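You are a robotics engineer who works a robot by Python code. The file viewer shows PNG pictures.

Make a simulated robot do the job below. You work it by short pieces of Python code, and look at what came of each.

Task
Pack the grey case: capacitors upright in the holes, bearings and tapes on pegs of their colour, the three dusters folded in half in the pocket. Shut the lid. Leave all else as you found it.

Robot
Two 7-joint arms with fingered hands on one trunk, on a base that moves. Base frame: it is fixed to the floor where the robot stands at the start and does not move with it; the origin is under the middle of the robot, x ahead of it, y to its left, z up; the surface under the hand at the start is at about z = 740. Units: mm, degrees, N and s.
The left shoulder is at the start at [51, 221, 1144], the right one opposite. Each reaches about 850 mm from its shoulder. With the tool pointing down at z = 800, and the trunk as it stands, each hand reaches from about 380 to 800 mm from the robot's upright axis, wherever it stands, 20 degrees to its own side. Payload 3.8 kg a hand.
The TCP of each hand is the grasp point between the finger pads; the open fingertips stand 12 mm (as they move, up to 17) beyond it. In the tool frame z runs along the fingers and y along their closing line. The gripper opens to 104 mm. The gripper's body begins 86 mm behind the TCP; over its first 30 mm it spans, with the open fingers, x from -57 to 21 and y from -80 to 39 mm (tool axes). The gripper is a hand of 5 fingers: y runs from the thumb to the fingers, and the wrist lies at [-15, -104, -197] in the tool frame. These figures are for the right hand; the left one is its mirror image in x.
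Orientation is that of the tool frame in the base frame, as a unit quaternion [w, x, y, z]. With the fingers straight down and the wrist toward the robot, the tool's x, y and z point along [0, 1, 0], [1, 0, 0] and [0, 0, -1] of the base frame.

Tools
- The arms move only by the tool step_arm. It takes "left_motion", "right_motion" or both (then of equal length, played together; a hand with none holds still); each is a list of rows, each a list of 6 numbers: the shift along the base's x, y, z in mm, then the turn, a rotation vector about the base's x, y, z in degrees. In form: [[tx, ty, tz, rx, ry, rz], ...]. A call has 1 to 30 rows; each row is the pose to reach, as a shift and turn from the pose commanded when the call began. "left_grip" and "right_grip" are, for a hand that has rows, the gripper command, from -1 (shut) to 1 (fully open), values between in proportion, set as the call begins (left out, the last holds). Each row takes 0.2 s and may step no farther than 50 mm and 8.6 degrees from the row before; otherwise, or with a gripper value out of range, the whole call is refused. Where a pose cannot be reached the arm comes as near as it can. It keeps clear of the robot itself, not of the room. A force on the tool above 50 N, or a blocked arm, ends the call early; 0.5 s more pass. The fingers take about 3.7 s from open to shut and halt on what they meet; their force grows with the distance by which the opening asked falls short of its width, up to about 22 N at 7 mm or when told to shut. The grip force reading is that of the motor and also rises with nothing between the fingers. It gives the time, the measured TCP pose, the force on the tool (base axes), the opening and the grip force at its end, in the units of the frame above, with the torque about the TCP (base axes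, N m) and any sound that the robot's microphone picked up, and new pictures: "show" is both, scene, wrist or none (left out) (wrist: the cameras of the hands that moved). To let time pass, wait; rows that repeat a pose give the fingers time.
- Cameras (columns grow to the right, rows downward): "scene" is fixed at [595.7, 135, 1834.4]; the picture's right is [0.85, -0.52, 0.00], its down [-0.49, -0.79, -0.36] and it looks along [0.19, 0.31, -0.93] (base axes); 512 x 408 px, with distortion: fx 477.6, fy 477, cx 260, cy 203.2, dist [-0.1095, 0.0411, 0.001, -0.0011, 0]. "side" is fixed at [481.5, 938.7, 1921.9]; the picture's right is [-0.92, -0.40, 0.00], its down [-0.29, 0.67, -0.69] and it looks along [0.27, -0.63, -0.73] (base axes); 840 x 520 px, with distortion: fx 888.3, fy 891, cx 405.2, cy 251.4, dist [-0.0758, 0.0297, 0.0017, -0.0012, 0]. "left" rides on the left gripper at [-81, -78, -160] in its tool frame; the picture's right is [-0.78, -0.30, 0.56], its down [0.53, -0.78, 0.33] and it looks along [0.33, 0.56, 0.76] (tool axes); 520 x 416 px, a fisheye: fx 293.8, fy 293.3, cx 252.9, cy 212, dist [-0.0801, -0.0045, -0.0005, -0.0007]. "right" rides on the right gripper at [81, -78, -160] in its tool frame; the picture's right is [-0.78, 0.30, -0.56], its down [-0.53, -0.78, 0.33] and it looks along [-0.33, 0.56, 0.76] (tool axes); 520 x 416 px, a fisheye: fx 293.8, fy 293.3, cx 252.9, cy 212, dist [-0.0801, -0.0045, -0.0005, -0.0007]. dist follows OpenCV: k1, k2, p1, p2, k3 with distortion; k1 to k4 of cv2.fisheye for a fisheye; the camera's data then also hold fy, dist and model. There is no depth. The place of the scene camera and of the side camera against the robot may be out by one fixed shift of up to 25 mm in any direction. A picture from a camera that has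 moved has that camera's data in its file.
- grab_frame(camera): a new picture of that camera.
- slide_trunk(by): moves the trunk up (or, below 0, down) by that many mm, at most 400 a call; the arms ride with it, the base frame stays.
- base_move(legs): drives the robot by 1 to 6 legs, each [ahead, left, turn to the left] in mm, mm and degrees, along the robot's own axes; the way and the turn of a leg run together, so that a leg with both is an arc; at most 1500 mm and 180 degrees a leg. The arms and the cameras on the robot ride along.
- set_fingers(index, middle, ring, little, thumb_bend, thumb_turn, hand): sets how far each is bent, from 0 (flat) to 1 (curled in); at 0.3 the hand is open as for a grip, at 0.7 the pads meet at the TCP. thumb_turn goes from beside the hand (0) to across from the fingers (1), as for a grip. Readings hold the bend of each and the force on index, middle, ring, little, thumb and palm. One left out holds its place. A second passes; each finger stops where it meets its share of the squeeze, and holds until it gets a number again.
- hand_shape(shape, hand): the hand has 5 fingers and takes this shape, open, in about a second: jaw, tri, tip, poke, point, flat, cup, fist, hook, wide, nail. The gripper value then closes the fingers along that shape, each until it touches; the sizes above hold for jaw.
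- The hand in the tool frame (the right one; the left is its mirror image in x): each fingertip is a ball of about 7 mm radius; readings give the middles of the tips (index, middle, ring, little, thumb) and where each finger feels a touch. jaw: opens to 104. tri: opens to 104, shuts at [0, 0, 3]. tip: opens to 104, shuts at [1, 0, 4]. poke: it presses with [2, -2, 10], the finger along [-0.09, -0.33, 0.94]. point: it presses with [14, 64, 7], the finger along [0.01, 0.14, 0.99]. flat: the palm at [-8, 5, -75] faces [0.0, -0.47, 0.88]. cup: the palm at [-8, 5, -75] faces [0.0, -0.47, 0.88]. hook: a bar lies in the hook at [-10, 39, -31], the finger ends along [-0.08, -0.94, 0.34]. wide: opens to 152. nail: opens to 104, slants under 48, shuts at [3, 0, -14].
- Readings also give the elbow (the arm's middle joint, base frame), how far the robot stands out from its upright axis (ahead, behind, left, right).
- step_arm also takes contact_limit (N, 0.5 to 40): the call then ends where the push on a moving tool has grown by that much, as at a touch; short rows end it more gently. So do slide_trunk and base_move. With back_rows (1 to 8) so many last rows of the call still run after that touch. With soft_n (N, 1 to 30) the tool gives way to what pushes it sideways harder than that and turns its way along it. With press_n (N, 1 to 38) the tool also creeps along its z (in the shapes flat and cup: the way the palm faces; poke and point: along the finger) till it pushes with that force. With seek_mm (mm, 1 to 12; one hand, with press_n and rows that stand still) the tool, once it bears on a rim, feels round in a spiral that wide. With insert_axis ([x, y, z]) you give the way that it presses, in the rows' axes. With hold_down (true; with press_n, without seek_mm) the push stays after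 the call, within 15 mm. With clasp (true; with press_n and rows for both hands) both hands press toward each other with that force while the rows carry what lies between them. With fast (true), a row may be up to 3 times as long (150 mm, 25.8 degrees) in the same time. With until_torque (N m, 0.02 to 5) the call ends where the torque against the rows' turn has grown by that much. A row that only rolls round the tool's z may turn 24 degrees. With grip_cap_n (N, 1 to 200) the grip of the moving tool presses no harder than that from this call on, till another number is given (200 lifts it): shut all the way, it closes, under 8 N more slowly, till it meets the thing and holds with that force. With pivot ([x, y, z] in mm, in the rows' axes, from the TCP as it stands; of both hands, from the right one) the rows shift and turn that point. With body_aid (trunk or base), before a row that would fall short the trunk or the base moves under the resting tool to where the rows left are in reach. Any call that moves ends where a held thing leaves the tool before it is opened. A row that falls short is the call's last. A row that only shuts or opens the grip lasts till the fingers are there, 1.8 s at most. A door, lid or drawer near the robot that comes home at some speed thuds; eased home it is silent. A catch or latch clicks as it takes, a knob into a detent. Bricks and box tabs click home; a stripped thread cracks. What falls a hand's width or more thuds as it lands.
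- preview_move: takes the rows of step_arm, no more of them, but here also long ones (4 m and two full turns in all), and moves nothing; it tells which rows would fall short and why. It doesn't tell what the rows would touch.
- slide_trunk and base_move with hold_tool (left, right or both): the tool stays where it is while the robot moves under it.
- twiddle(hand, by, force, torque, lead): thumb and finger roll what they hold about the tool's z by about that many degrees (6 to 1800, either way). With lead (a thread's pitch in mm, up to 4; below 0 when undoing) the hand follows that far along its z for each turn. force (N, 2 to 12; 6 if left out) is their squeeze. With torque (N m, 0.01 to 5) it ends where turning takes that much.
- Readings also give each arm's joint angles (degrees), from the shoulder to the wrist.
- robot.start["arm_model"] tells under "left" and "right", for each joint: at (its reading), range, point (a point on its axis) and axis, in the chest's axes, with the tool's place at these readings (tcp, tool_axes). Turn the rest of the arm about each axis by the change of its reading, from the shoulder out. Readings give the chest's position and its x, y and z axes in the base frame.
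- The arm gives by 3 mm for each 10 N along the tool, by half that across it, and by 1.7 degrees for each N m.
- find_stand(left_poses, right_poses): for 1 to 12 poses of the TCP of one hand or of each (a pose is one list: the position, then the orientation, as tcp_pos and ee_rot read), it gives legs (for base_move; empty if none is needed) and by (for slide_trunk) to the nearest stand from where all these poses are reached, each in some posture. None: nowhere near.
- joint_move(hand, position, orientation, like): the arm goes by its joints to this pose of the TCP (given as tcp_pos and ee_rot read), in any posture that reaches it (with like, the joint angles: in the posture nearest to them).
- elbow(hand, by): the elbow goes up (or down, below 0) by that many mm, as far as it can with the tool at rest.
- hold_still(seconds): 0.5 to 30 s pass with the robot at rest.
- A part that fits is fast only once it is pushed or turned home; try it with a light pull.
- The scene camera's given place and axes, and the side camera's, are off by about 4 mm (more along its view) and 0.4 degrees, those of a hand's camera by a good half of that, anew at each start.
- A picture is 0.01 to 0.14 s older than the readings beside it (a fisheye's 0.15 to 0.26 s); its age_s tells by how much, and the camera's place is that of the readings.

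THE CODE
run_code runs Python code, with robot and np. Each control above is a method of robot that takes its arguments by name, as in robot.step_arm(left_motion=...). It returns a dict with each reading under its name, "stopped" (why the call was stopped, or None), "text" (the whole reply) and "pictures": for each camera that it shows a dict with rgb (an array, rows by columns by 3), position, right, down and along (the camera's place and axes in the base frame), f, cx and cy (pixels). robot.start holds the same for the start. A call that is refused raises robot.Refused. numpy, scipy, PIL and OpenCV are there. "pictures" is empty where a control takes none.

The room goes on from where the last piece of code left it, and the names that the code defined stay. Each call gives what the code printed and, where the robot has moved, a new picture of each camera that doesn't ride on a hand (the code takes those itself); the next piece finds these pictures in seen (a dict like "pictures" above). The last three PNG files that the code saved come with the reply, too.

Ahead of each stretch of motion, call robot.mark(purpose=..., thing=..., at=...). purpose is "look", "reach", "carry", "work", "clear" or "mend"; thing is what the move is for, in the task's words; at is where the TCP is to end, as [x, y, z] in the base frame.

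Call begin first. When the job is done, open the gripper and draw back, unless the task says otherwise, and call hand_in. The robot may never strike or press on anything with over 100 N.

Request:
begin()

```text
The code runs in /workdir/runs/start0.
time_s: 0.0
left_tcp_pos: [433.5, 407.7, 1085.4]
left_ee_rot: [-0.001, 0.708, 0.706, -0.005]
left_contact_force: [0.0, 0.0, 0.0]
left_torque: [0.0, 0.0, 0.0]
left_finger_gap: 103.7
left_grasp_force: 0.0
left_shape: jaw
left_bend: [0.3, 0.3, 0.3, 0.3, 0.3, 0.97]
left_finger forces: [0.0, 0.0, 0.0, 0.0, 0.0, 0.0]
left_fingertips: [[-5.8, 57.9, 2.8], [11.8, 58.7, 4.1], [28.1, 59.9, -0.1], [42.4, 56.8, -18.3], [0.2, -59.5, 1.7]]
left_joint angles: [23.6, 68.2, 23.4, 117.7, 72.5, -99.7, 17.9]
left_elbow: [103.0, 496.9, 1057.1]
right_tcp_pos: [569.4, -54.3, 1057.7]
right_ee_rot: [0.001, 0.706, 0.708, 0.004]
right_contact_force: [0.0, 0.0, 0.0]
right_torque: [0.0, 0.0, 0.0]
right_finger_gap: 103.7
right_grasp_force: 0.0
right_shape: jaw
right_bend: [0.3, 0.3, 0.3, 0.3, 0.3, 0.97]
right_finger forces: [0.0, 0.1, 0.1, 0.1, 0.1, 0.0]
right_fingertips: [[5.4, 57.1, 2.7], [-11.4, 58.5, 3.6], [-28.3, 59.2, -0.3], [-43.1, 57.0, -19.8], [-0.2, -59.5, 1.6]]
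right_joint angles: [91.9, 28.7, -64.2, 98.0, -126.9, 95.4, -121.4]
right_elbow: [320.1, -338.0, 1126.0]
trunk travel left (down, up): [-222.0, 234.0]
robot x, y, heading: [-3.7, -2.9, -0.0]
stands out: [640.0, 320.0, 570.0, 410.0]
chest position: [12.2, 0.1, 1149.2]
chest axes: [[0.9895, 0.0, -0.1446], [0.0, 1.0, -0.0001], [0.1446, 0.0001, 0.9895]]
at 0 s; pictures: scene, side
```

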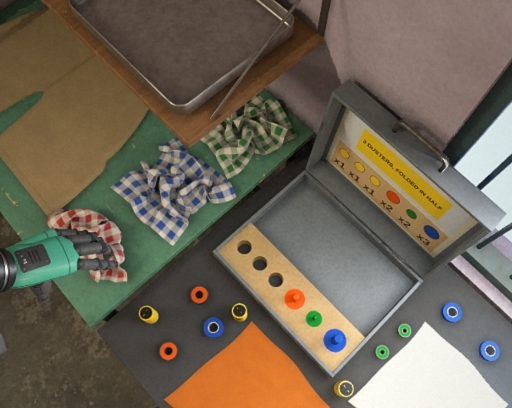

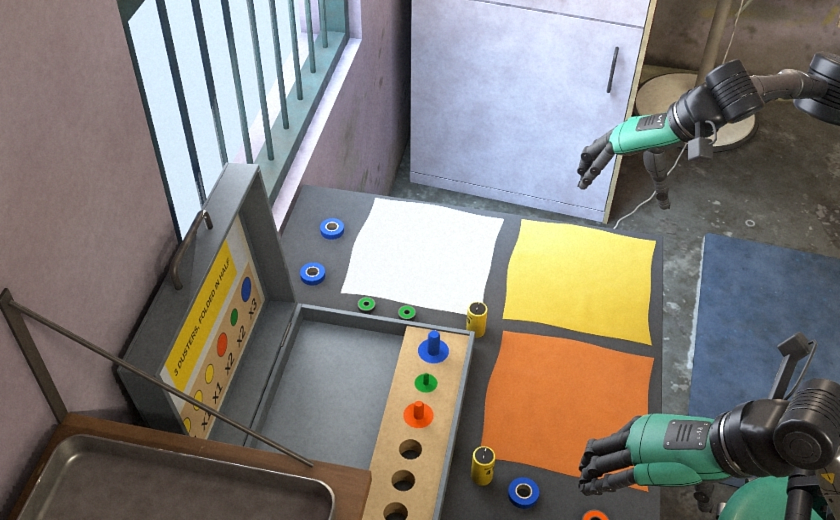

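```python
import numpy as np, cv2
from PIL import Image
print(robot.start.keys())
P=robot.start['pictures']
for k,v in P.items():
    print(k,{a:(b if a!='rgb' else b.shape) for a,b in v.items()})
print(robot.start['arm_model'])
def save(name,rgb,s=1,crop=None):
    if crop: rgb=rgb[crop[1]:crop[3],crop[0]:crop[2]]
    im=cv2.resize(rgb,None,fx=s,fy=s,interpolation=cv2.INTER_CUBIC)
    Image.fromarray(im).save(name)
save('scene.png',P['scene']['rgb'],3)
save('side.png',P['side']['rgb'],2)
```

```text
dict_keys(['stopped', 'text', 'time_s', 'left_tcp_pos', 'left_ee_rot', 'left_contact_force', 'left_torque', 'left_finger_gap', 'left_grasp_force', 'left_shape', 'left_bend', 'left_finger forces', 'left_fingertips', 'left_joint angles', 'left_elbow', 'right_tcp_pos', 'right_ee_rot', 'right_contact_force', 'right_torque', 'right_finger_gap', 'right_grasp_force', 'right_shape', 'right_bend', 'right_finger forces', 'right_fingertips', 'right_joint angles', 'right_elbow', 'trunk travel left (down, up)', 'robot x, y, heading', 'stands out', 'chest position', 'chest axes', 'pictures', 'arm_model'])
scene {'position': array([ 595.7,  135. , 1834.4]), 'right': array([ 0.8517, -0.524 ,  0.    ]), 'down': array([-0.4891, -0.7949, -0.3589]), 'along': array([ 0.1881,  0.3057, -0.9334]), 'f': 477.6, 'cx': 260.0, 'cy': 203.2, 'fy': 477.0, 'dist': array([-0.1095,  0.0411,  0.001 , -0.0011,  0.    ]), 'model': 'radial', 'age_s': 0.021, 'rgb': (408, 512, 3)}
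right {'position': array([ 489.8,   25.5, 1217.3]), 'right': array([ 0.2933, -0.7779,  0.5557]), 'down': array([-0.773, -0.535, -0.341]), 'along': array([ 0.5626, -0.3295, -0.7582]), 'f': 293.8, 'cx': 252.9, 'cy': 212.0, 'fy': 293.3, 'dist': array([-0.0801, -0.0045, -0.0005, -0.0007]), 'model': 'fisheye', 'age_s': 0.191, 'rgb': (416, 520, 3)}
left {'position': array([ 356.8,  328. , 1245.5]), 'right': array([-0.303 , -0.7779, -0.5505]), 'down': array([-0.7775,  0.5359, -0.3291]), 'along': array([ 0.551 ,  0.3283, -0.7673]), 'f': 293.8, 'cx': 252.9, 'cy': 212.0, 'fy': 293.3, 'dist': array([-0.0801, -0.0045, -0.0005, -0.0007]), 'model': 'fisheye', 'age_s': 0.211, 'rgb': (416, 520, 3)}
side {'position': array([ 481.5,  938.7, 1921.9]), 'right': array([-0.9184, -0.3957,  0.    ]), 'down': array([-0.287 ,  0.6661, -0.6885]), 'along': array([ 0.2724, -0.6323, -0.7253]), 'f': 888.3, 'cx': 405.2, 'cy': 251.4, 'fy': 891.0, 'dist': array([-0.0758,  0.0297,  0.0017, -0.0012,  0.    ]), 'model': 'radial', 'age_s': 0.033, 'rgb': (520, 840, 3)}
{'left': {'at': [23.56, 68.22, 23.4, 117.75, 72.53, -99.73, 17.94], 'range': [[-66.0, 170.0], [-23.0, 147.0], [-147.0, 147.0], [2.0, 144.0], [-164.0, 164.0], [-115.0, 115.0], [-172.0, 172.0]], 'point': [[39.7, 152.0, 0.2], [39.7, 221.0, 0.2], [52.7, 302.3, -29.5], [103.5, 496.5, -78.2], [174.1, 491.2, 4.7], [295.7, 423.8, 179.2], [334.4, 423.5, 140.2]], 'axis': [[0.0, -1.0, -0.0001], [0.9166, 0.0, 0.3999], [-0.1484, -0.9286, 0.3401], [0.7049, -0.3405, -0.6223], [-0.5448, 0.3019, -0.7823], [-0.2217, -0.9516, -0.2129], [-0.705, 0.0056, 0.7092]], 'slides': [False, False, False, False, False, False, False], 'tcp': [425.9, 407.6, -1.9], 'tool_axes': [[0.0033, 1.0, -0.0045], [0.9907, -0.0027, 0.1362], [0.1362, -0.0049, -0.9907]]}, 'right': {'at': [91.86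, 28.73, -64.16, 98.04, -126.89, 95.44, -121.43], 'range': [[-66.0, 170.0], [-23.0, 147.0], [-147.0, 147.0], [2.0, 144.0], [-164.0, 164.0], [-115.0, 115.0], [-172.0, 172.0]], 'point': [[39.7, -152.2, 0.2], [39.7, -221.2, 0.2], [116.5, -263.3, 2.7], [308.0, -338.2, 21.9], [366.0, -260.0, 70.9], [431.0, -70.7, 169.4], [470.3, -70.4, 131.0]], 'axis': [[0.0, -1.0, -0.0001], [0.0327, 0.0001, -0.9995], [0.8765, -0.4806, 0.0287], [-0.2389, -0.3824, 0.8926], [0.2914, 0.8486, 0.4415], [-0.5974, 0.5219, -0.6089], [0.7162, 0.0056, -0.6979]], 'slides': [False, False, False, False, False, False, False], 'tcp': [564.1, -54.4, -9.6], 'tool_axes': [[-0.0037, 1.0, 0.0042], [0.9884, 0.003, 0.152], [0.1519, 0.0047, -0.9884]]}}
at 0 s; pictures: scene.png, side.png
```

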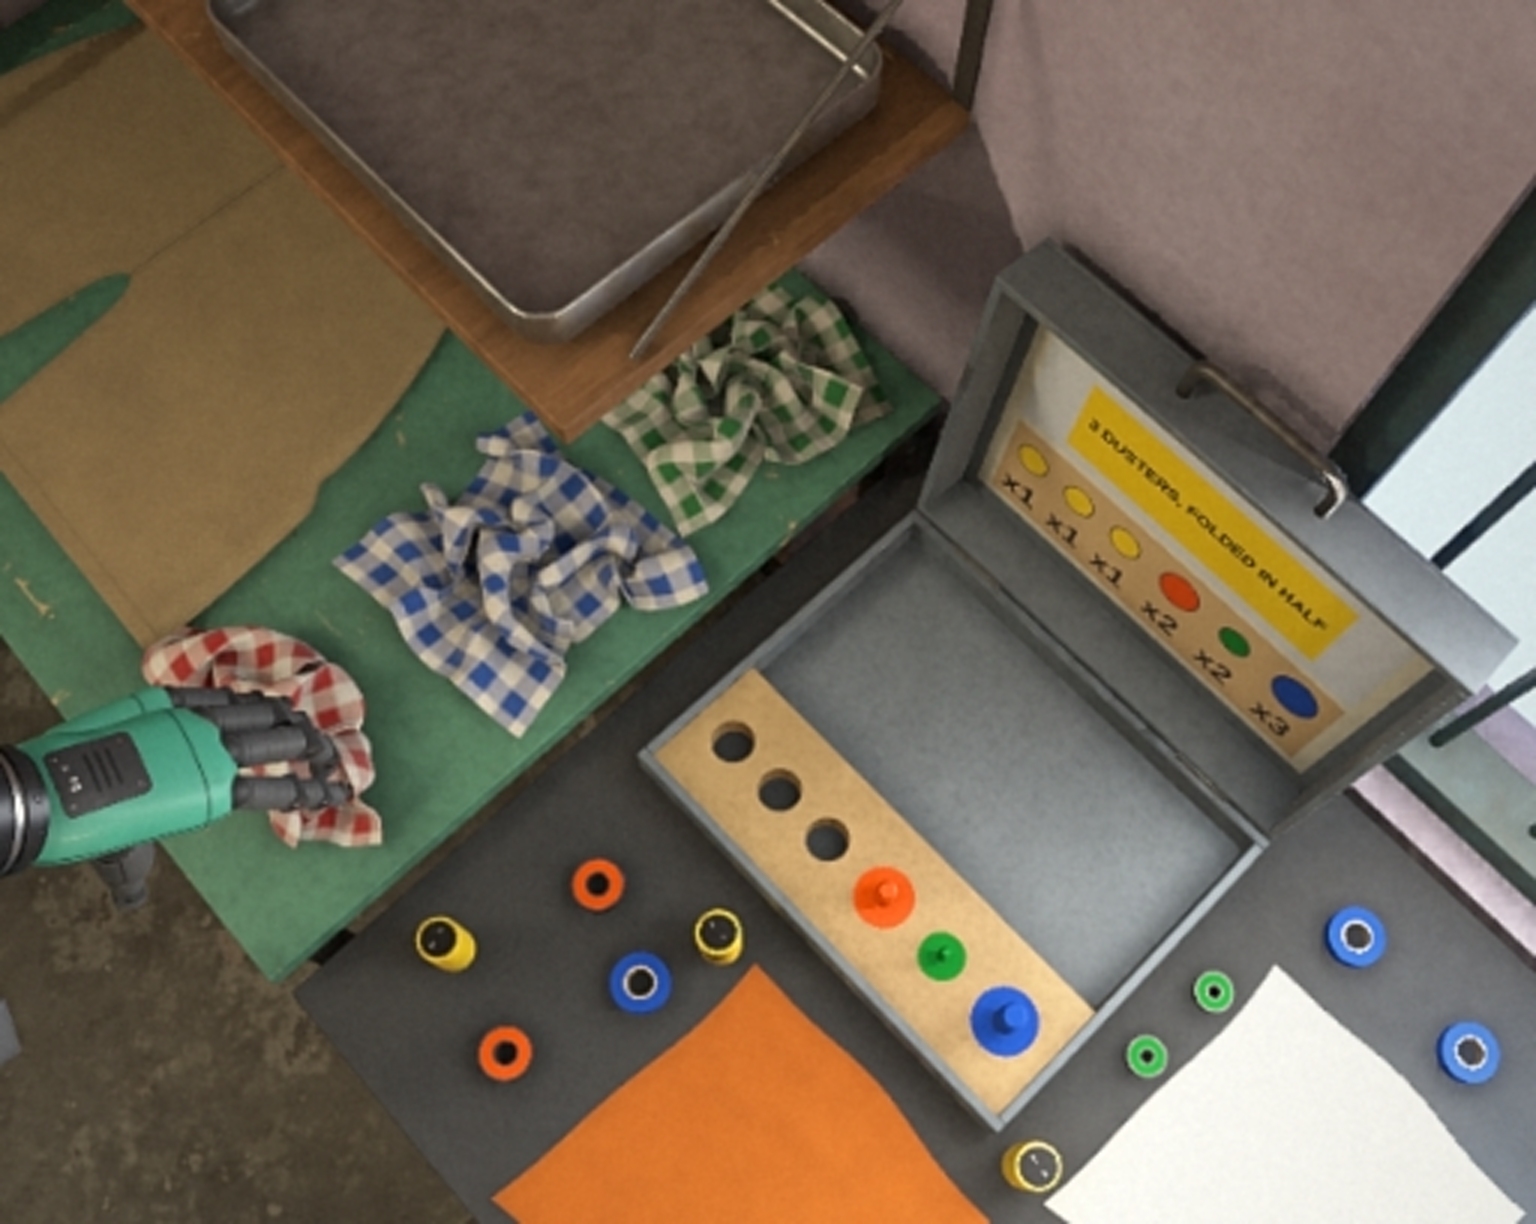

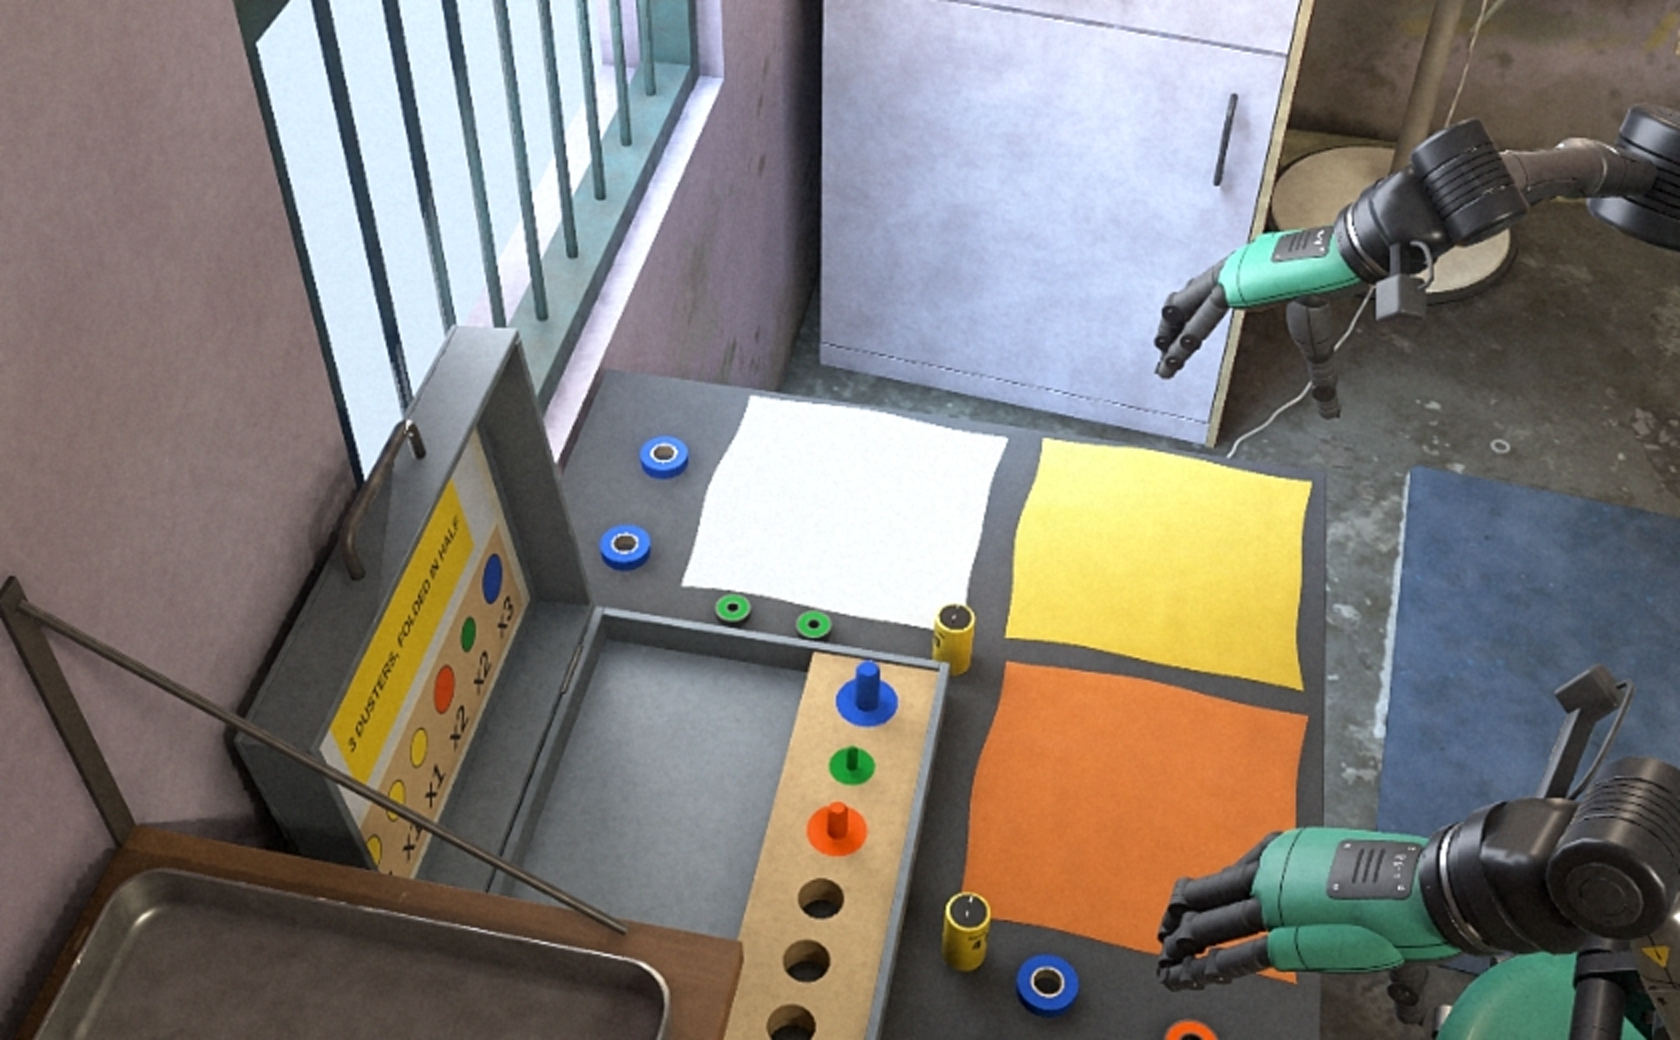

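```python
save('left.png',P['left']['rgb'],2.5)
save('right.png',P['right']['rgb'],2.5)
print([m for m in dir(robot) if not m.startswith('_')])
```

```text
['Refused', 'start']
at 0 s; pictures: left.png, right.png
```

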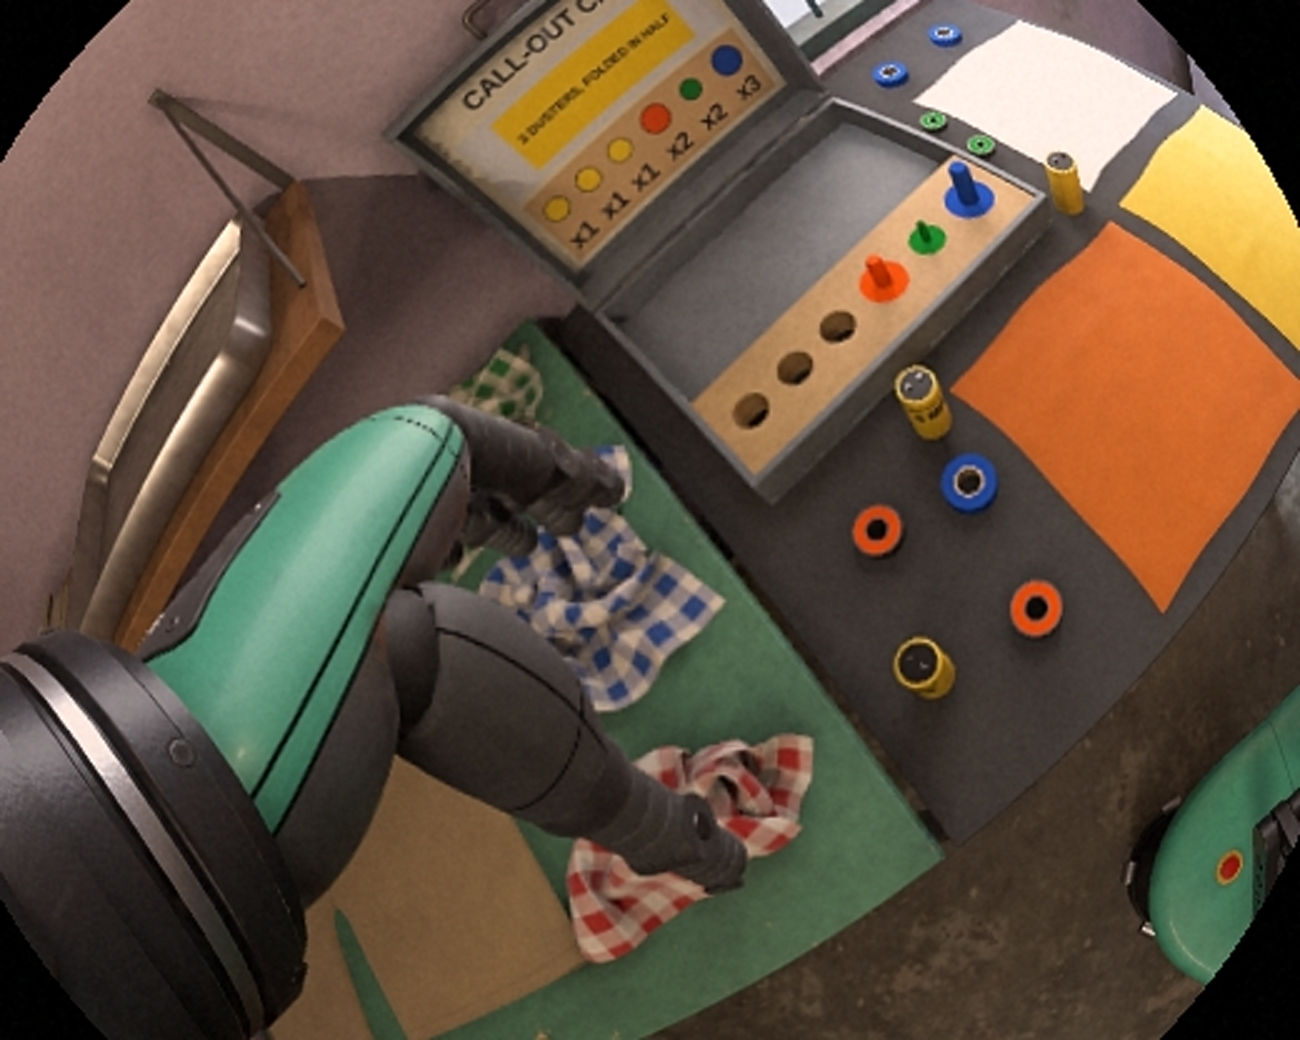

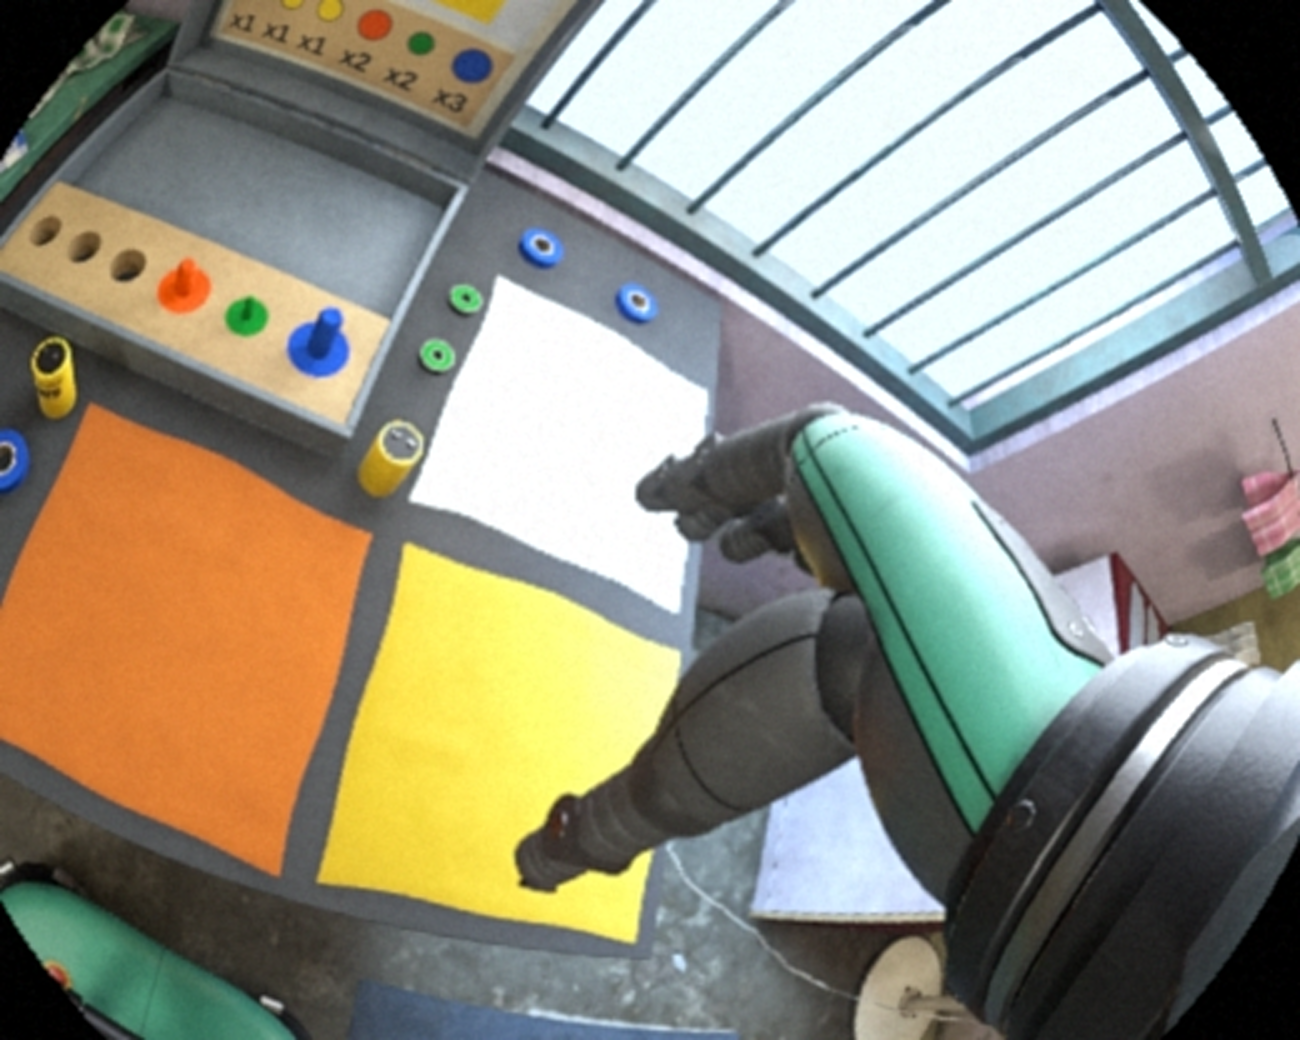

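```python
from scipy.spatial.transform import Rotation as R
from scipy.optimize import least_squares
def camR(c): 
    return np.array([c['right'],c['down'],c['along']],float)
def proj(c,X):
    X=np.atleast_2d(np.array(X,float))
    p=(X-np.array(c['position']))@camR(c).T
    d=c['dist']
    if c['model']=='fisheye':
        r=np.hypot(p[:,0],p[:,1]); th=np.arctan2(r,p[:,2])
        thd=th*(1+d[0]*th**2+d[1]*th**4+d[2]*th**6+d[3]*th**8)
        s=thd/np.maximum(r,1e-9)
        x=p[:,0]*s;y=p[:,1]*s
    else:
        a=p[:,0]/p[:,2];b=p[:,1]/p[:,2];r2=a*a+b*b
        k=1+d[0]*r2+d[1]*r2**2+d[4]*r2**3
        x=a*k+2*d[2]*a*b+d[3]*(r2+2*a*a); y=b*k+d[2]*(r2+2*b*b)+2*d[3]*a*b
    return np.stack([c['f']*x+c['cx'],c['fy']*y+c['cy']],1)
def ray(c,uv):
    uv=np.atleast_2d(np.array(uv,float))
    x=(uv[:,0]-c['cx'])/c['f'];y=(uv[:,1]-c['cy'])/c['fy'];d=c['dist']
    if c['model']=='fisheye':
        thd=np.hypot(x,y);th=thd.copy()
        for i in range(30):
            th=thd/(1+d[0]*th**2+d[1]*th**4+d[2]*th**6+d[3]*th**8)
        s=np.sin(th)/np.maximum(thd,1e-9)
        v=np.stack([x*s,y*s,np.cos(th)],1)
    else:
        a=x.copy();b=y.copy()
        for i in range(30):
            r2=a*a+b*b;k=1+d[0]*r2+d[1]*r2**2+d[4]*r2**3
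            a,b=(x-2*d[2]*a*b-d[3]*(r2+2*a*a))/k,(y-d[2]*(r2+2*b*b)-2*d[3]*a*b)/k
        v=np.stack([a,b,np.ones_like(a)],1);v/=np.linalg.norm(v,axis=1)[:,None]
    return v@camR(c)
def onz(c,uv,z):
    v=ray(c,uv);o=np.array(c['position'])
    return o+v*((z-o[2])/v[:,2])[:,None]
def tri(obs):
    A=np.zeros((3,3));b=np.zeros(3)
    for c,uv in obs:
        v=ray(c,uv)[0];M=np.eye(3)-np.outer(v,v);A+=M;b+=M@np.array(c['position'])
    X=np.linalg.solve(A,b)
    return X,[np.round(proj(c,X)[0]-np.array(uv),1) for c,uv in obs]
def un(p,s): return ((np.array(p,float)+0.5)/s-0.5)
np.set_printoptions(precision=1,suppress=True,linewidth=160)
S=dict(scene=3,side=2,left=2.5,right=2.5)
pts={
'or1':dict(scene=(598,884),left=(876,529)),
'or2':dict(scene=(505,1052),left=(1036,607)),
'bl1':dict(scene=(640,982),left=(969,481),side=(1048,982)),
'bl2':dict(scene=(1357,935),side=(625,543),right=(541,244),left=(890,72)),
'bl3':dict(scene=(1471,1052),side=(664,453),right=(637,300),left=(945,33)),
'gr1':dict(scene=(1214,991),side=(733,607),right=(465,298),left=(933,120)),
'gr2':dict(scene=(1147,1056),side=(814,624),right=(437,355),left=(981,144)),
'cap1':dict(scene=(438,938),left=(918,660)),
'cap2':dict(scene=(717,931),left=(916,383),side=(968,910),right=(51,356)),
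'cap3':dict(scene=(1036,1166),left=(1060,161),side=(955,617),right=(401,440)),
'h1':dict(scene=(733,741),left=(751,410),side=(791,1023),right=(45,230)),
'h2':dict(scene=(779,790),left=(795,368),side=(806,960),right=(85,246)),
'h3':dict(scene=(827,839),left=(838,327),side=(821,898),right=(128,265)),
'pO':dict(scene=(888,888),left=(875,260),side=(838,807),right=(188,264)),
'pG':dict(scene=(944,953),left=(921,224),side=(853,750),right=(250,300)),
'pB':dict(scene=(1013,1015),left=(958,168),side=(868,667),right=(331,317)),
'o_a':dict(scene=(756,964),left=(950,389),right=(90,404)),
'o_b':dict(scene=(492,1198),left=(1165,612),side=(1296,983)),
'o_c':dict(left=(1112,222),side=(1007,661),right=(372,535)),
'o_d':dict(side=(1307,716),right=(280,876)),
'y_a':dict(left=(1120,205),side=(1006,637),right=(404,543)),
'y_b':dict(side=(1303,690),right=(317,882)),
'y_c':dict(side=(1043,438),right=(680,652),left=(1201,107)),
'y_d':dict(side=(1311,482),right=(636,942)),
'w_a':dict(scene=(1276,965),side=(682,585),right=(498,275),left=(915,102)),
'w_b':dict(scene=(1045,1204),right=(410,500),left=(1090,191)),
'w_c':dict(side=(750,396),left=(1017,21)),
'w_d':dict(side=(1007,437),right=(679,613),left=(1178,96)),
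'cFL':dict(scene=(640,755),left=(757,490)),
'cFR':dict(scene=(998,1130),left=(1046,196),side=(950,663),right=(350,436)),
'cBR':dict(scene=(1268,843),side=(596,606),right=(468,184),left=(833,97)),
'cBL':dict(scene=(918,513),left=(592,310),right=(168,68)),
'lidL':dict(scene=(998,279),left=(385,136)),
'lidR':dict(scene=(1470,690),side=(517,330)),
'lidRb':dict(scene=(1518,641),side=(455,327)),
'lidLb':dict(scene=(1053,240),side=(238,738)),
'shelf':dict(scene=(566,441),left=(338,317),side=(742,942)),
}
for k,o in pts.items():
    X,e=tri([(P[c],un(uv,S[c])) for c,uv in o.items()])
    print(k,X,dict(zip(o,e)))
```

```text
or1 [578.3 361.7 776.5] {'scene': array([0.7, 2.6]), 'left': array([-3.2,  0.8])}
or2 [463.2 291.3 789.4] {'scene': array([-0. ,  1.8]), 'left': array([-2.1,  0.1])}
bl1 [572.7 287.3 757.3] {'scene': array([2. , 1.3]), 'left': array([-3.1,  3.7]), 'side': array([ 1.3, -3. ])}
bl2 [1049.9   28.5  754.9] {'scene': array([2.5, 1.8]), 'side': array([ 1.8, -0.6]), 'right': array([-2.2,  1.2]), 'left': array([-2.5, -0.2])}
bl3 [1068.2  -85.5  755.3] {'scene': array([2. , 1.4]), 'side': array([ 1.7, -0.4]), 'right': array([-1.9,  1.3]), 'left': array([-2.3, -0.5])}
gr1 [932.6  54.6 752.1] {'scene': array([2.7, 1.7]), 'side': array([ 1.5, -1.2]), 'right': array([-2.9,  0.9]), 'left': array([-2. ,  0.1])}
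gr2 [861.8  43.9 752.6] {'scene': array([2.6, 1.7]), 'side': array([ 1.3, -1.7]), 'right': array([-3.2,  1.1]), 'left': array([-2. ,  0.2])}
cap1 [465.2 373.7 834.9] {'scene': array([0.6, 2.8]), 'left': array([-3.9,  0.8])}
cap2 [642.2 279.8 799.3] {'scene': array([4.4, 2. ]), 'left': array([-2.9,  2.6]), 'side': array([-0.1, -2.8]), 'right': array([-3.7,  1.7])}
cap3 [742.6  29.9 803.4] {'scene': array([3. , 1.4]), 'left': array([-1.7, -0.1]), 'side': array([ 1., -2.]), 'right': array([-4.7,  1.7])}
h1 [727.6 400.7 775.5] {'scene': array([4.3, 2. ]), 'left': array([-3.3,  2.1]), 'side': array([ 0.5, -1.9]), 'right': array([-2.6,  1.6])}
h2 [738.1 350.1 774.5] {'scene': array([4.4, 1.7]), 'left': array([-3. ,  1.9]), 'side': array([ 0.5, -2.4]), 'right': array([-3.4,  1.9])}
h3 [747.9 299.3 775.1] {'scene': array([4.1, 1.9]), 'left': array([-2.9,  1.6]), 'side': array([ 0.5, -2.3]), 'right': array([-3.5,  1.7])}
pO [759.8 240.4 806.1] {'scene': array([3.6, 2.7]), 'left': array([-3.2,  1.1]), 'side': array([ 0.3, -2.1]), 'right': array([-3.7,  1.6])}
pG [770.4 182.6 798.6] {'scene': array([3.5, 1.9]), 'left': array([-2.3,  1. ]), 'side': array([ 0.8, -2.1]), 'right': array([-3.9,  1.3])}
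pB [783.2 120.4 819.7] {'scene': array([3.4, 2.2]), 'left': array([-2. ,  0.1]), 'side': array([ 1.1, -0.9]), 'right': array([-4. ,  0.8])}
o_a [654.5 250.3 749.2] {'scene': array([3.7, 2.6]), 'left': array([-1.9,  0.5]), 'right': array([-3.4,  0.6])}
o_b [406.5 212.  750.5] {'scene': array([1.9, 0.7]), 'left': array([-2.7,  5. ]), 'side': array([ 0.5, -4.2])}
o_c [704.3   5.2 738.4] {'left': array([-1.3,  0. ]), 'side': array([-1.3, -2.7]), 'right': array([-1.7,  3. ])}
o_d [457.1 -41.8 727.4] {'side': array([-3.5, -0.7]), 'right': array([-0.9,  3. ])}
y_a [712.8 -17.9 740.3] {'left': array([-1.3,  0.2]), 'side': array([-1. , -2.7]), 'right': array([-1.5,  2.7])}
y_b [466.1 -65.9 729.5] {'side': array([-3.3, -0.8]), 'right': array([-0.9,  2.9])}
y_c [ 759.4 -259.2  740.4] {'side': array([-1.3, -1.1]), 'right': array([-1.8,  2.2]), 'left': array([-0.6, -0.9])}
y_d [ 513.8 -312.5  731. ] {'side': array([-3.2, -1.4]), 'right': array([-1.3,  2.7])}
w_a [986.8  43.5 744.8] {'scene': array([2.7, 1.8]), 'side': array([ 1.8, -1.3]), 'right': array([-2.8,  1.4]), 'left': array([-2.6, -0.1])}
w_b [737.8  -0.  753.9] {'scene': array([2.1, 2.1]), 'right': array([-3.7,  1. ]), 'left': array([-1.3, -1.1])}
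w_c [1039.4 -204.8  735.5] {'side': array([-0.2, -0.2]), 'left': array([0.1, 0.2])}
w_d [ 791.  -247.   740.4] {'side': array([-1. , -1.1]), 'right': array([-1.8,  2.6]), 'left': array([-0.9, -1.1])}
cFL [653.7 425.7 788. ] {'scene': array([1.4, 3.2]), 'left': array([-3.9,  1.5])}
cFR [735.5  61.5 782.7] {'scene': array([2.7, 1.9]), 'left': array([-1.6, -0.1]), 'side': array([ 0.1, -1.8]), 'right': array([-4.5,  1.6])}
cBR [1025.8  122.   782.5] {'scene': array([3.2, 1.3]), 'side': array([ 2.2, -1. ]), 'right': array([-2.9,  1.7]), 'left': array([-2.7, -0.2])}
cBL [949.1 482.6 786.4] {'scene': array([3.6, 2.3]), 'left': array([-1.8,  0.7]), 'right': array([-2.2,  0.3])}
lidL [ 980.8  492.3 1077.5] {'scene': array([2.6, 3.7]), 'left': array([-3.4,  1.8])}
lidR [1054.7  136.5 1084.9] {'scene': array([ 1.1, -0.7]), 'side': array([1.2, 1. ])}
lidRb [1103.8  143.7 1077.1] {'scene': array([ 0.9, -0.6]), 'side': array([0.9, 0.8])}
lidLb [1031.3  508.8 1076.2] {'scene': array([ 0.7, -0.5]), 'side': array([1.1, 0.8])}
shelf [ 698.   521.3 1097.9] {'scene': array([5.1, 3.1]), 'left': array([-5.7,  4.5]), 'side': array([ 2. , -0.2])}
at 0 s; pictures: none, as the robot has not moved
```

```python
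def adj(c,dp,dr):
    c2=dict(c);Rm=R.from_rotvec(np.radians(dr)).as_matrix()
    c2['position']=np.array(c['position'])+dp
    for k in('right','down','along'): c2[k]=Rm@np.array(c[k])
    return c2
names=list(pts); cams=['scene','side','left','right']
X0=np.array([tri([(P[c],un(uv,S[c])) for c,uv in pts[k].items()])[0] for k in names])
flat=[k for k in names if k[:2] in('o_','y_','w_')]
def mk(x):
    sh=x[:3];C={}
    for i,c in enumerate(cams):
        q=x[3+6*i:9+6*i]
        C[c]=adj(P[c],q[:3]+(sh if i<2 else 0),q[3:])
    return C
def res(x):
    C=mk(x);X=x[28:].reshape(-1,3);zt=x[27];r=[]
    for j,k in enumerate(names):
        for c,uv in pts[k].items():
            r+=list((proj(C[c],X[j])[0]-un(uv,S[c]))/0.4)
        if k in flat: r.append((X[j,2]-zt)/0.7)
    r+=list(x[:3]/14)
    for i in range(4):
        q=x[3+6*i:9+6*i]
        r+=list(q[:3]/(3 if i<2 else 2.5))+list(q[3:]/(0.3 if i<2 else 0.25))
    r.append((zt-742)/8)
    return np.array(r)
x0=np.r_[np.zeros(27),742,X0.ravel()]
sol=least_squares(res,x0,loss='soft_l1')
x=sol.x;C0=mk(x);print(x[:3],x[27]);print(np.round(x[3:27].reshape(4,6),2).tolist())
XP=dict(zip(names,x[28:].reshape(-1,3)))
for k in names:
    print(k,XP[k],[np.round(proj(C0[c],XP[k])[0]-un(uv,S[c]),1).tolist() for c,uv in pts[k].items()])
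```

```text
[  9.1 -10.7  -9.6] 738.4718529620363
[[1.12, 0.18, 1.96, -0.11, -0.02, -0.01], [-0.72, -0.58, -2.7, -0.15, 0.11, 0.12], [0.28, 1.41, 1.54, 0.07, -0.15, 0.06], [-0.53, -1.03, -0.78, -0.01, 0.33, -0.19]]
or1 [590.4 359.4 751.2] [[-0.1, -0.3], [0.3, -0.0]]
or2 [471.9 286.6 751.4] [[0.0, -0.1], [0.1, 0.0]]
bl1 [580.6 279.8 749.5] [[-0.2, -0.1], [0.2, 0.3], [-0.3, -0.2]]
bl2 [1057.1   22.4  749.6] [[-0.0, -0.0], [0.1, 0.1], [0.2, 0.2], [-0.4, -0.1]]
bl3 [1076.6  -92.8  748.8] [[-0.1, -0.1], [0.0, 0.1], [0.3, 0.3], [-0.4, -0.1]]
gr1 [939.8  48.4 746.3] [[-0.0, 0.0], [0.0, 0.1], [0.1, -0.2], [0.1, 0.1]]
gr2 [869.   37.5 746. ] [[-0.1, 0.1], [-0.0, -0.1], [0.2, -0.1], [-0.0, 0.3]]
cap1 [474.1 373.7 799.9] [[-0.0, -0.0], [0.0, -0.0]]
cap2 [647.1 274.7 796.9] [[0.2, 0.1], [-0.0, 0.4], [-0.0, -0.2], [-0.1, -0.1]]
cap3 [749.9  22.9 796.2] [[0.2, -0.1], [-0.1, -0.0], [0.0, -0.1], [-0.3, 0.2]]
h1 [731.6 395.1 775. ] [[0.1, 0.0], [0.0, -0.3], [0.2, 0.3], [0.1, -0.1]]
h2 [742.4 345.  773.3] [[0.3, -0.3], [0.0, -0.0], [0.0, -0.1], [-0.5, 0.2]]
h3 [752.6 294.2 772.9] [[0.1, -0.1], [-0.0, -0.0], [-0.0, -0.1], [-0.3, 0.1]]
pO [764.9 235.2 803. ] [[-0.3, 0.8], [-0.4, -0.1], [-0.3, -0.1], [-0.1, 0.2]]
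pG [776.3 177.3 794.4] [[-0.0, -0.1], [0.2, 0.2], [-0.0, -0.1], [0.0, -0.1]]
pB [789.8 114.7 814.4] [[0.1, 0.3], [0.1, -0.1], [0.1, 0.9], [0.1, -0.5]]
o_a [661.2 247.1 738.6] [[-0.0, 0.1], [0.1, 0.5], [0.3, -0.3]]
o_b [413.3 202.8 738.4] [[-0.0, 0.2], [-0.4, 0.6], [-0.1, -0.4]]
o_c [706.5   3.7 738.3] [[-0.3, -0.2], [0.1, -0.1], [-0.1, 0.1]]
o_d [459.9 -40.5 738.3] [[0.0, -0.2], [-0.1, -0.0]]
y_a [715.6 -20.1 738.6] [[-0.3, 0.3], [0.1, 0.1], [0.3, -0.0]]
y_b [468.8 -64.9 738.6] [[0.1, 0.2], [0.2, -0.1]]
y_c [ 762.6 -263.5  738.3] [[0.2, 0.1], [-0.0, -0.3], [0.3, -0.7]]
y_d [ 515.6 -308.7  738.5] [[0.0, -0.0], [-0.0, -0.1]]
w_a [994.3  37.4 738.6] [[0.1, 0.0], [0.0, -0.1], [-0.1, 0.4], [-0.5, 0.1]]
w_b [747.9  -7.9 738.5] [[-0.1, 0.1], [0.2, -0.1], [-0.2, 0.4]]
w_c [1041.1 -204.4  738.6] [[-0.2, 0.1], [0.6, -0.1]]
w_d [ 794.4 -251.1  738.3] [[0.1, 0.1], [-0.1, 0.0], [-0.1, -0.9]]
cFL [665.9 423.9 770.4] [[0.0, 0.0], [-0.0, 0.0]]
cFR [742.3  55.  776.5] [[-0.3, 0.4], [0.1, -0.4], [-0.6, 0.1], [-0.1, 0.0]]
cBR [1032.7  116.3  777.4] [[0.4, -0.6], [0.3, -0.0], [-0.3, 0.8], [-0.3, -0.2]]
cBL [955.2 479.1 781.1] [[-0.0, -0.2], [1.5, 0.0], [-0.1, -0.3]]
lidL [ 988.8  487.4 1075.5] [[-0.2, -0.3], [0.5, -0.2]]
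lidR [1064.4  124.4 1075.1] [[0.1, -0.1], [0.1, 0.1]]
lidRb [1113.5  131.6 1067.2] [[-0.1, 0.1], [-0.1, -0.1]]
lidLb [1039.8  497.  1066.3] [[-0.4, 0.4], [-0.2, -0.2]]
shelf [ 704.2  514.9 1096.8] [[0.8, -0.1], [-0.1, -0.5], [0.3, 0.5]]
at 0 s; pictures: none, as the robot has not moved
```

```python
FIX={c:{k:v for k,v in C0[c].items() if k!='rgb'} for c in('scene','side')}
def fx(c,pic):
    d=dict(FIX[c]);d['rgb']=pic['rgb'];return d
def ortho(c,z,xr,yr,s=1.0,grid=50):
    # picture: up=+x, left=+y
    xs=np.arange(xr[1],xr[0],-1/s);ys=np.arange(yr[1],yr[0],-1/s)
    Xg,Yg=np.meshgrid(xs,ys,indexing='ij')
    uv=proj(c,np.stack([Xg.ravel(),Yg.ravel(),np.full(Xg.size,z)],1)).astype(np.float32)
    im=cv2.remap(c['rgb'],uv[:,0].reshape(Xg.shape),uv[:,1].reshape(Xg.shape),cv2.INTER_CUBIC)
    im=np.ascontiguousarray(im)
    if grid:
        ov=im.copy()
        for x in range(int(np.ceil(xr[0]/grid))*grid,int(xr[1])+1,grid):
            r=int(round((xr[1]-x)*s));cv2.line(ov,(0,r),(im.shape[1],r),(0,255,255),1);cv2.putText(im,str(x),(2,r-2),0,0.4,(255,0,255),1);cv2.putText(ov,str(x),(2,r-2),0,0.4,(255,0,255),1)
        for y in range(int(np.ceil(yr[0]/grid))*grid,int(yr[1])+1,grid):
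            r=int(round((yr[1]-y)*s));cv2.line(ov,(r,0),(r,im.shape[0]),(0,255,255),1);cv2.putText(im,str(y),(r+2,12),0,0.4,(255,0,255),1);cv2.putText(ov,str(y),(r+2,12),0,0.4,(255,0,255),1)
        im=cv2.addWeighted(im,0.7,ov,0.3,0)
    return im
def sv(n,im): Image.fromarray(im).save(n)
sv('o1.png',ortho(C0['scene'],738.5,(350,1200),(-350,600),1.3))
sv('o2.png',ortho(C0['side'],738.5,(350,1200),(-350,600),1.3))
save('z.png',P['side']['rgb'],5,(280,190,630,520))
```

```text
at 0 s; pictures: o1.png, o2.png, z.png
```

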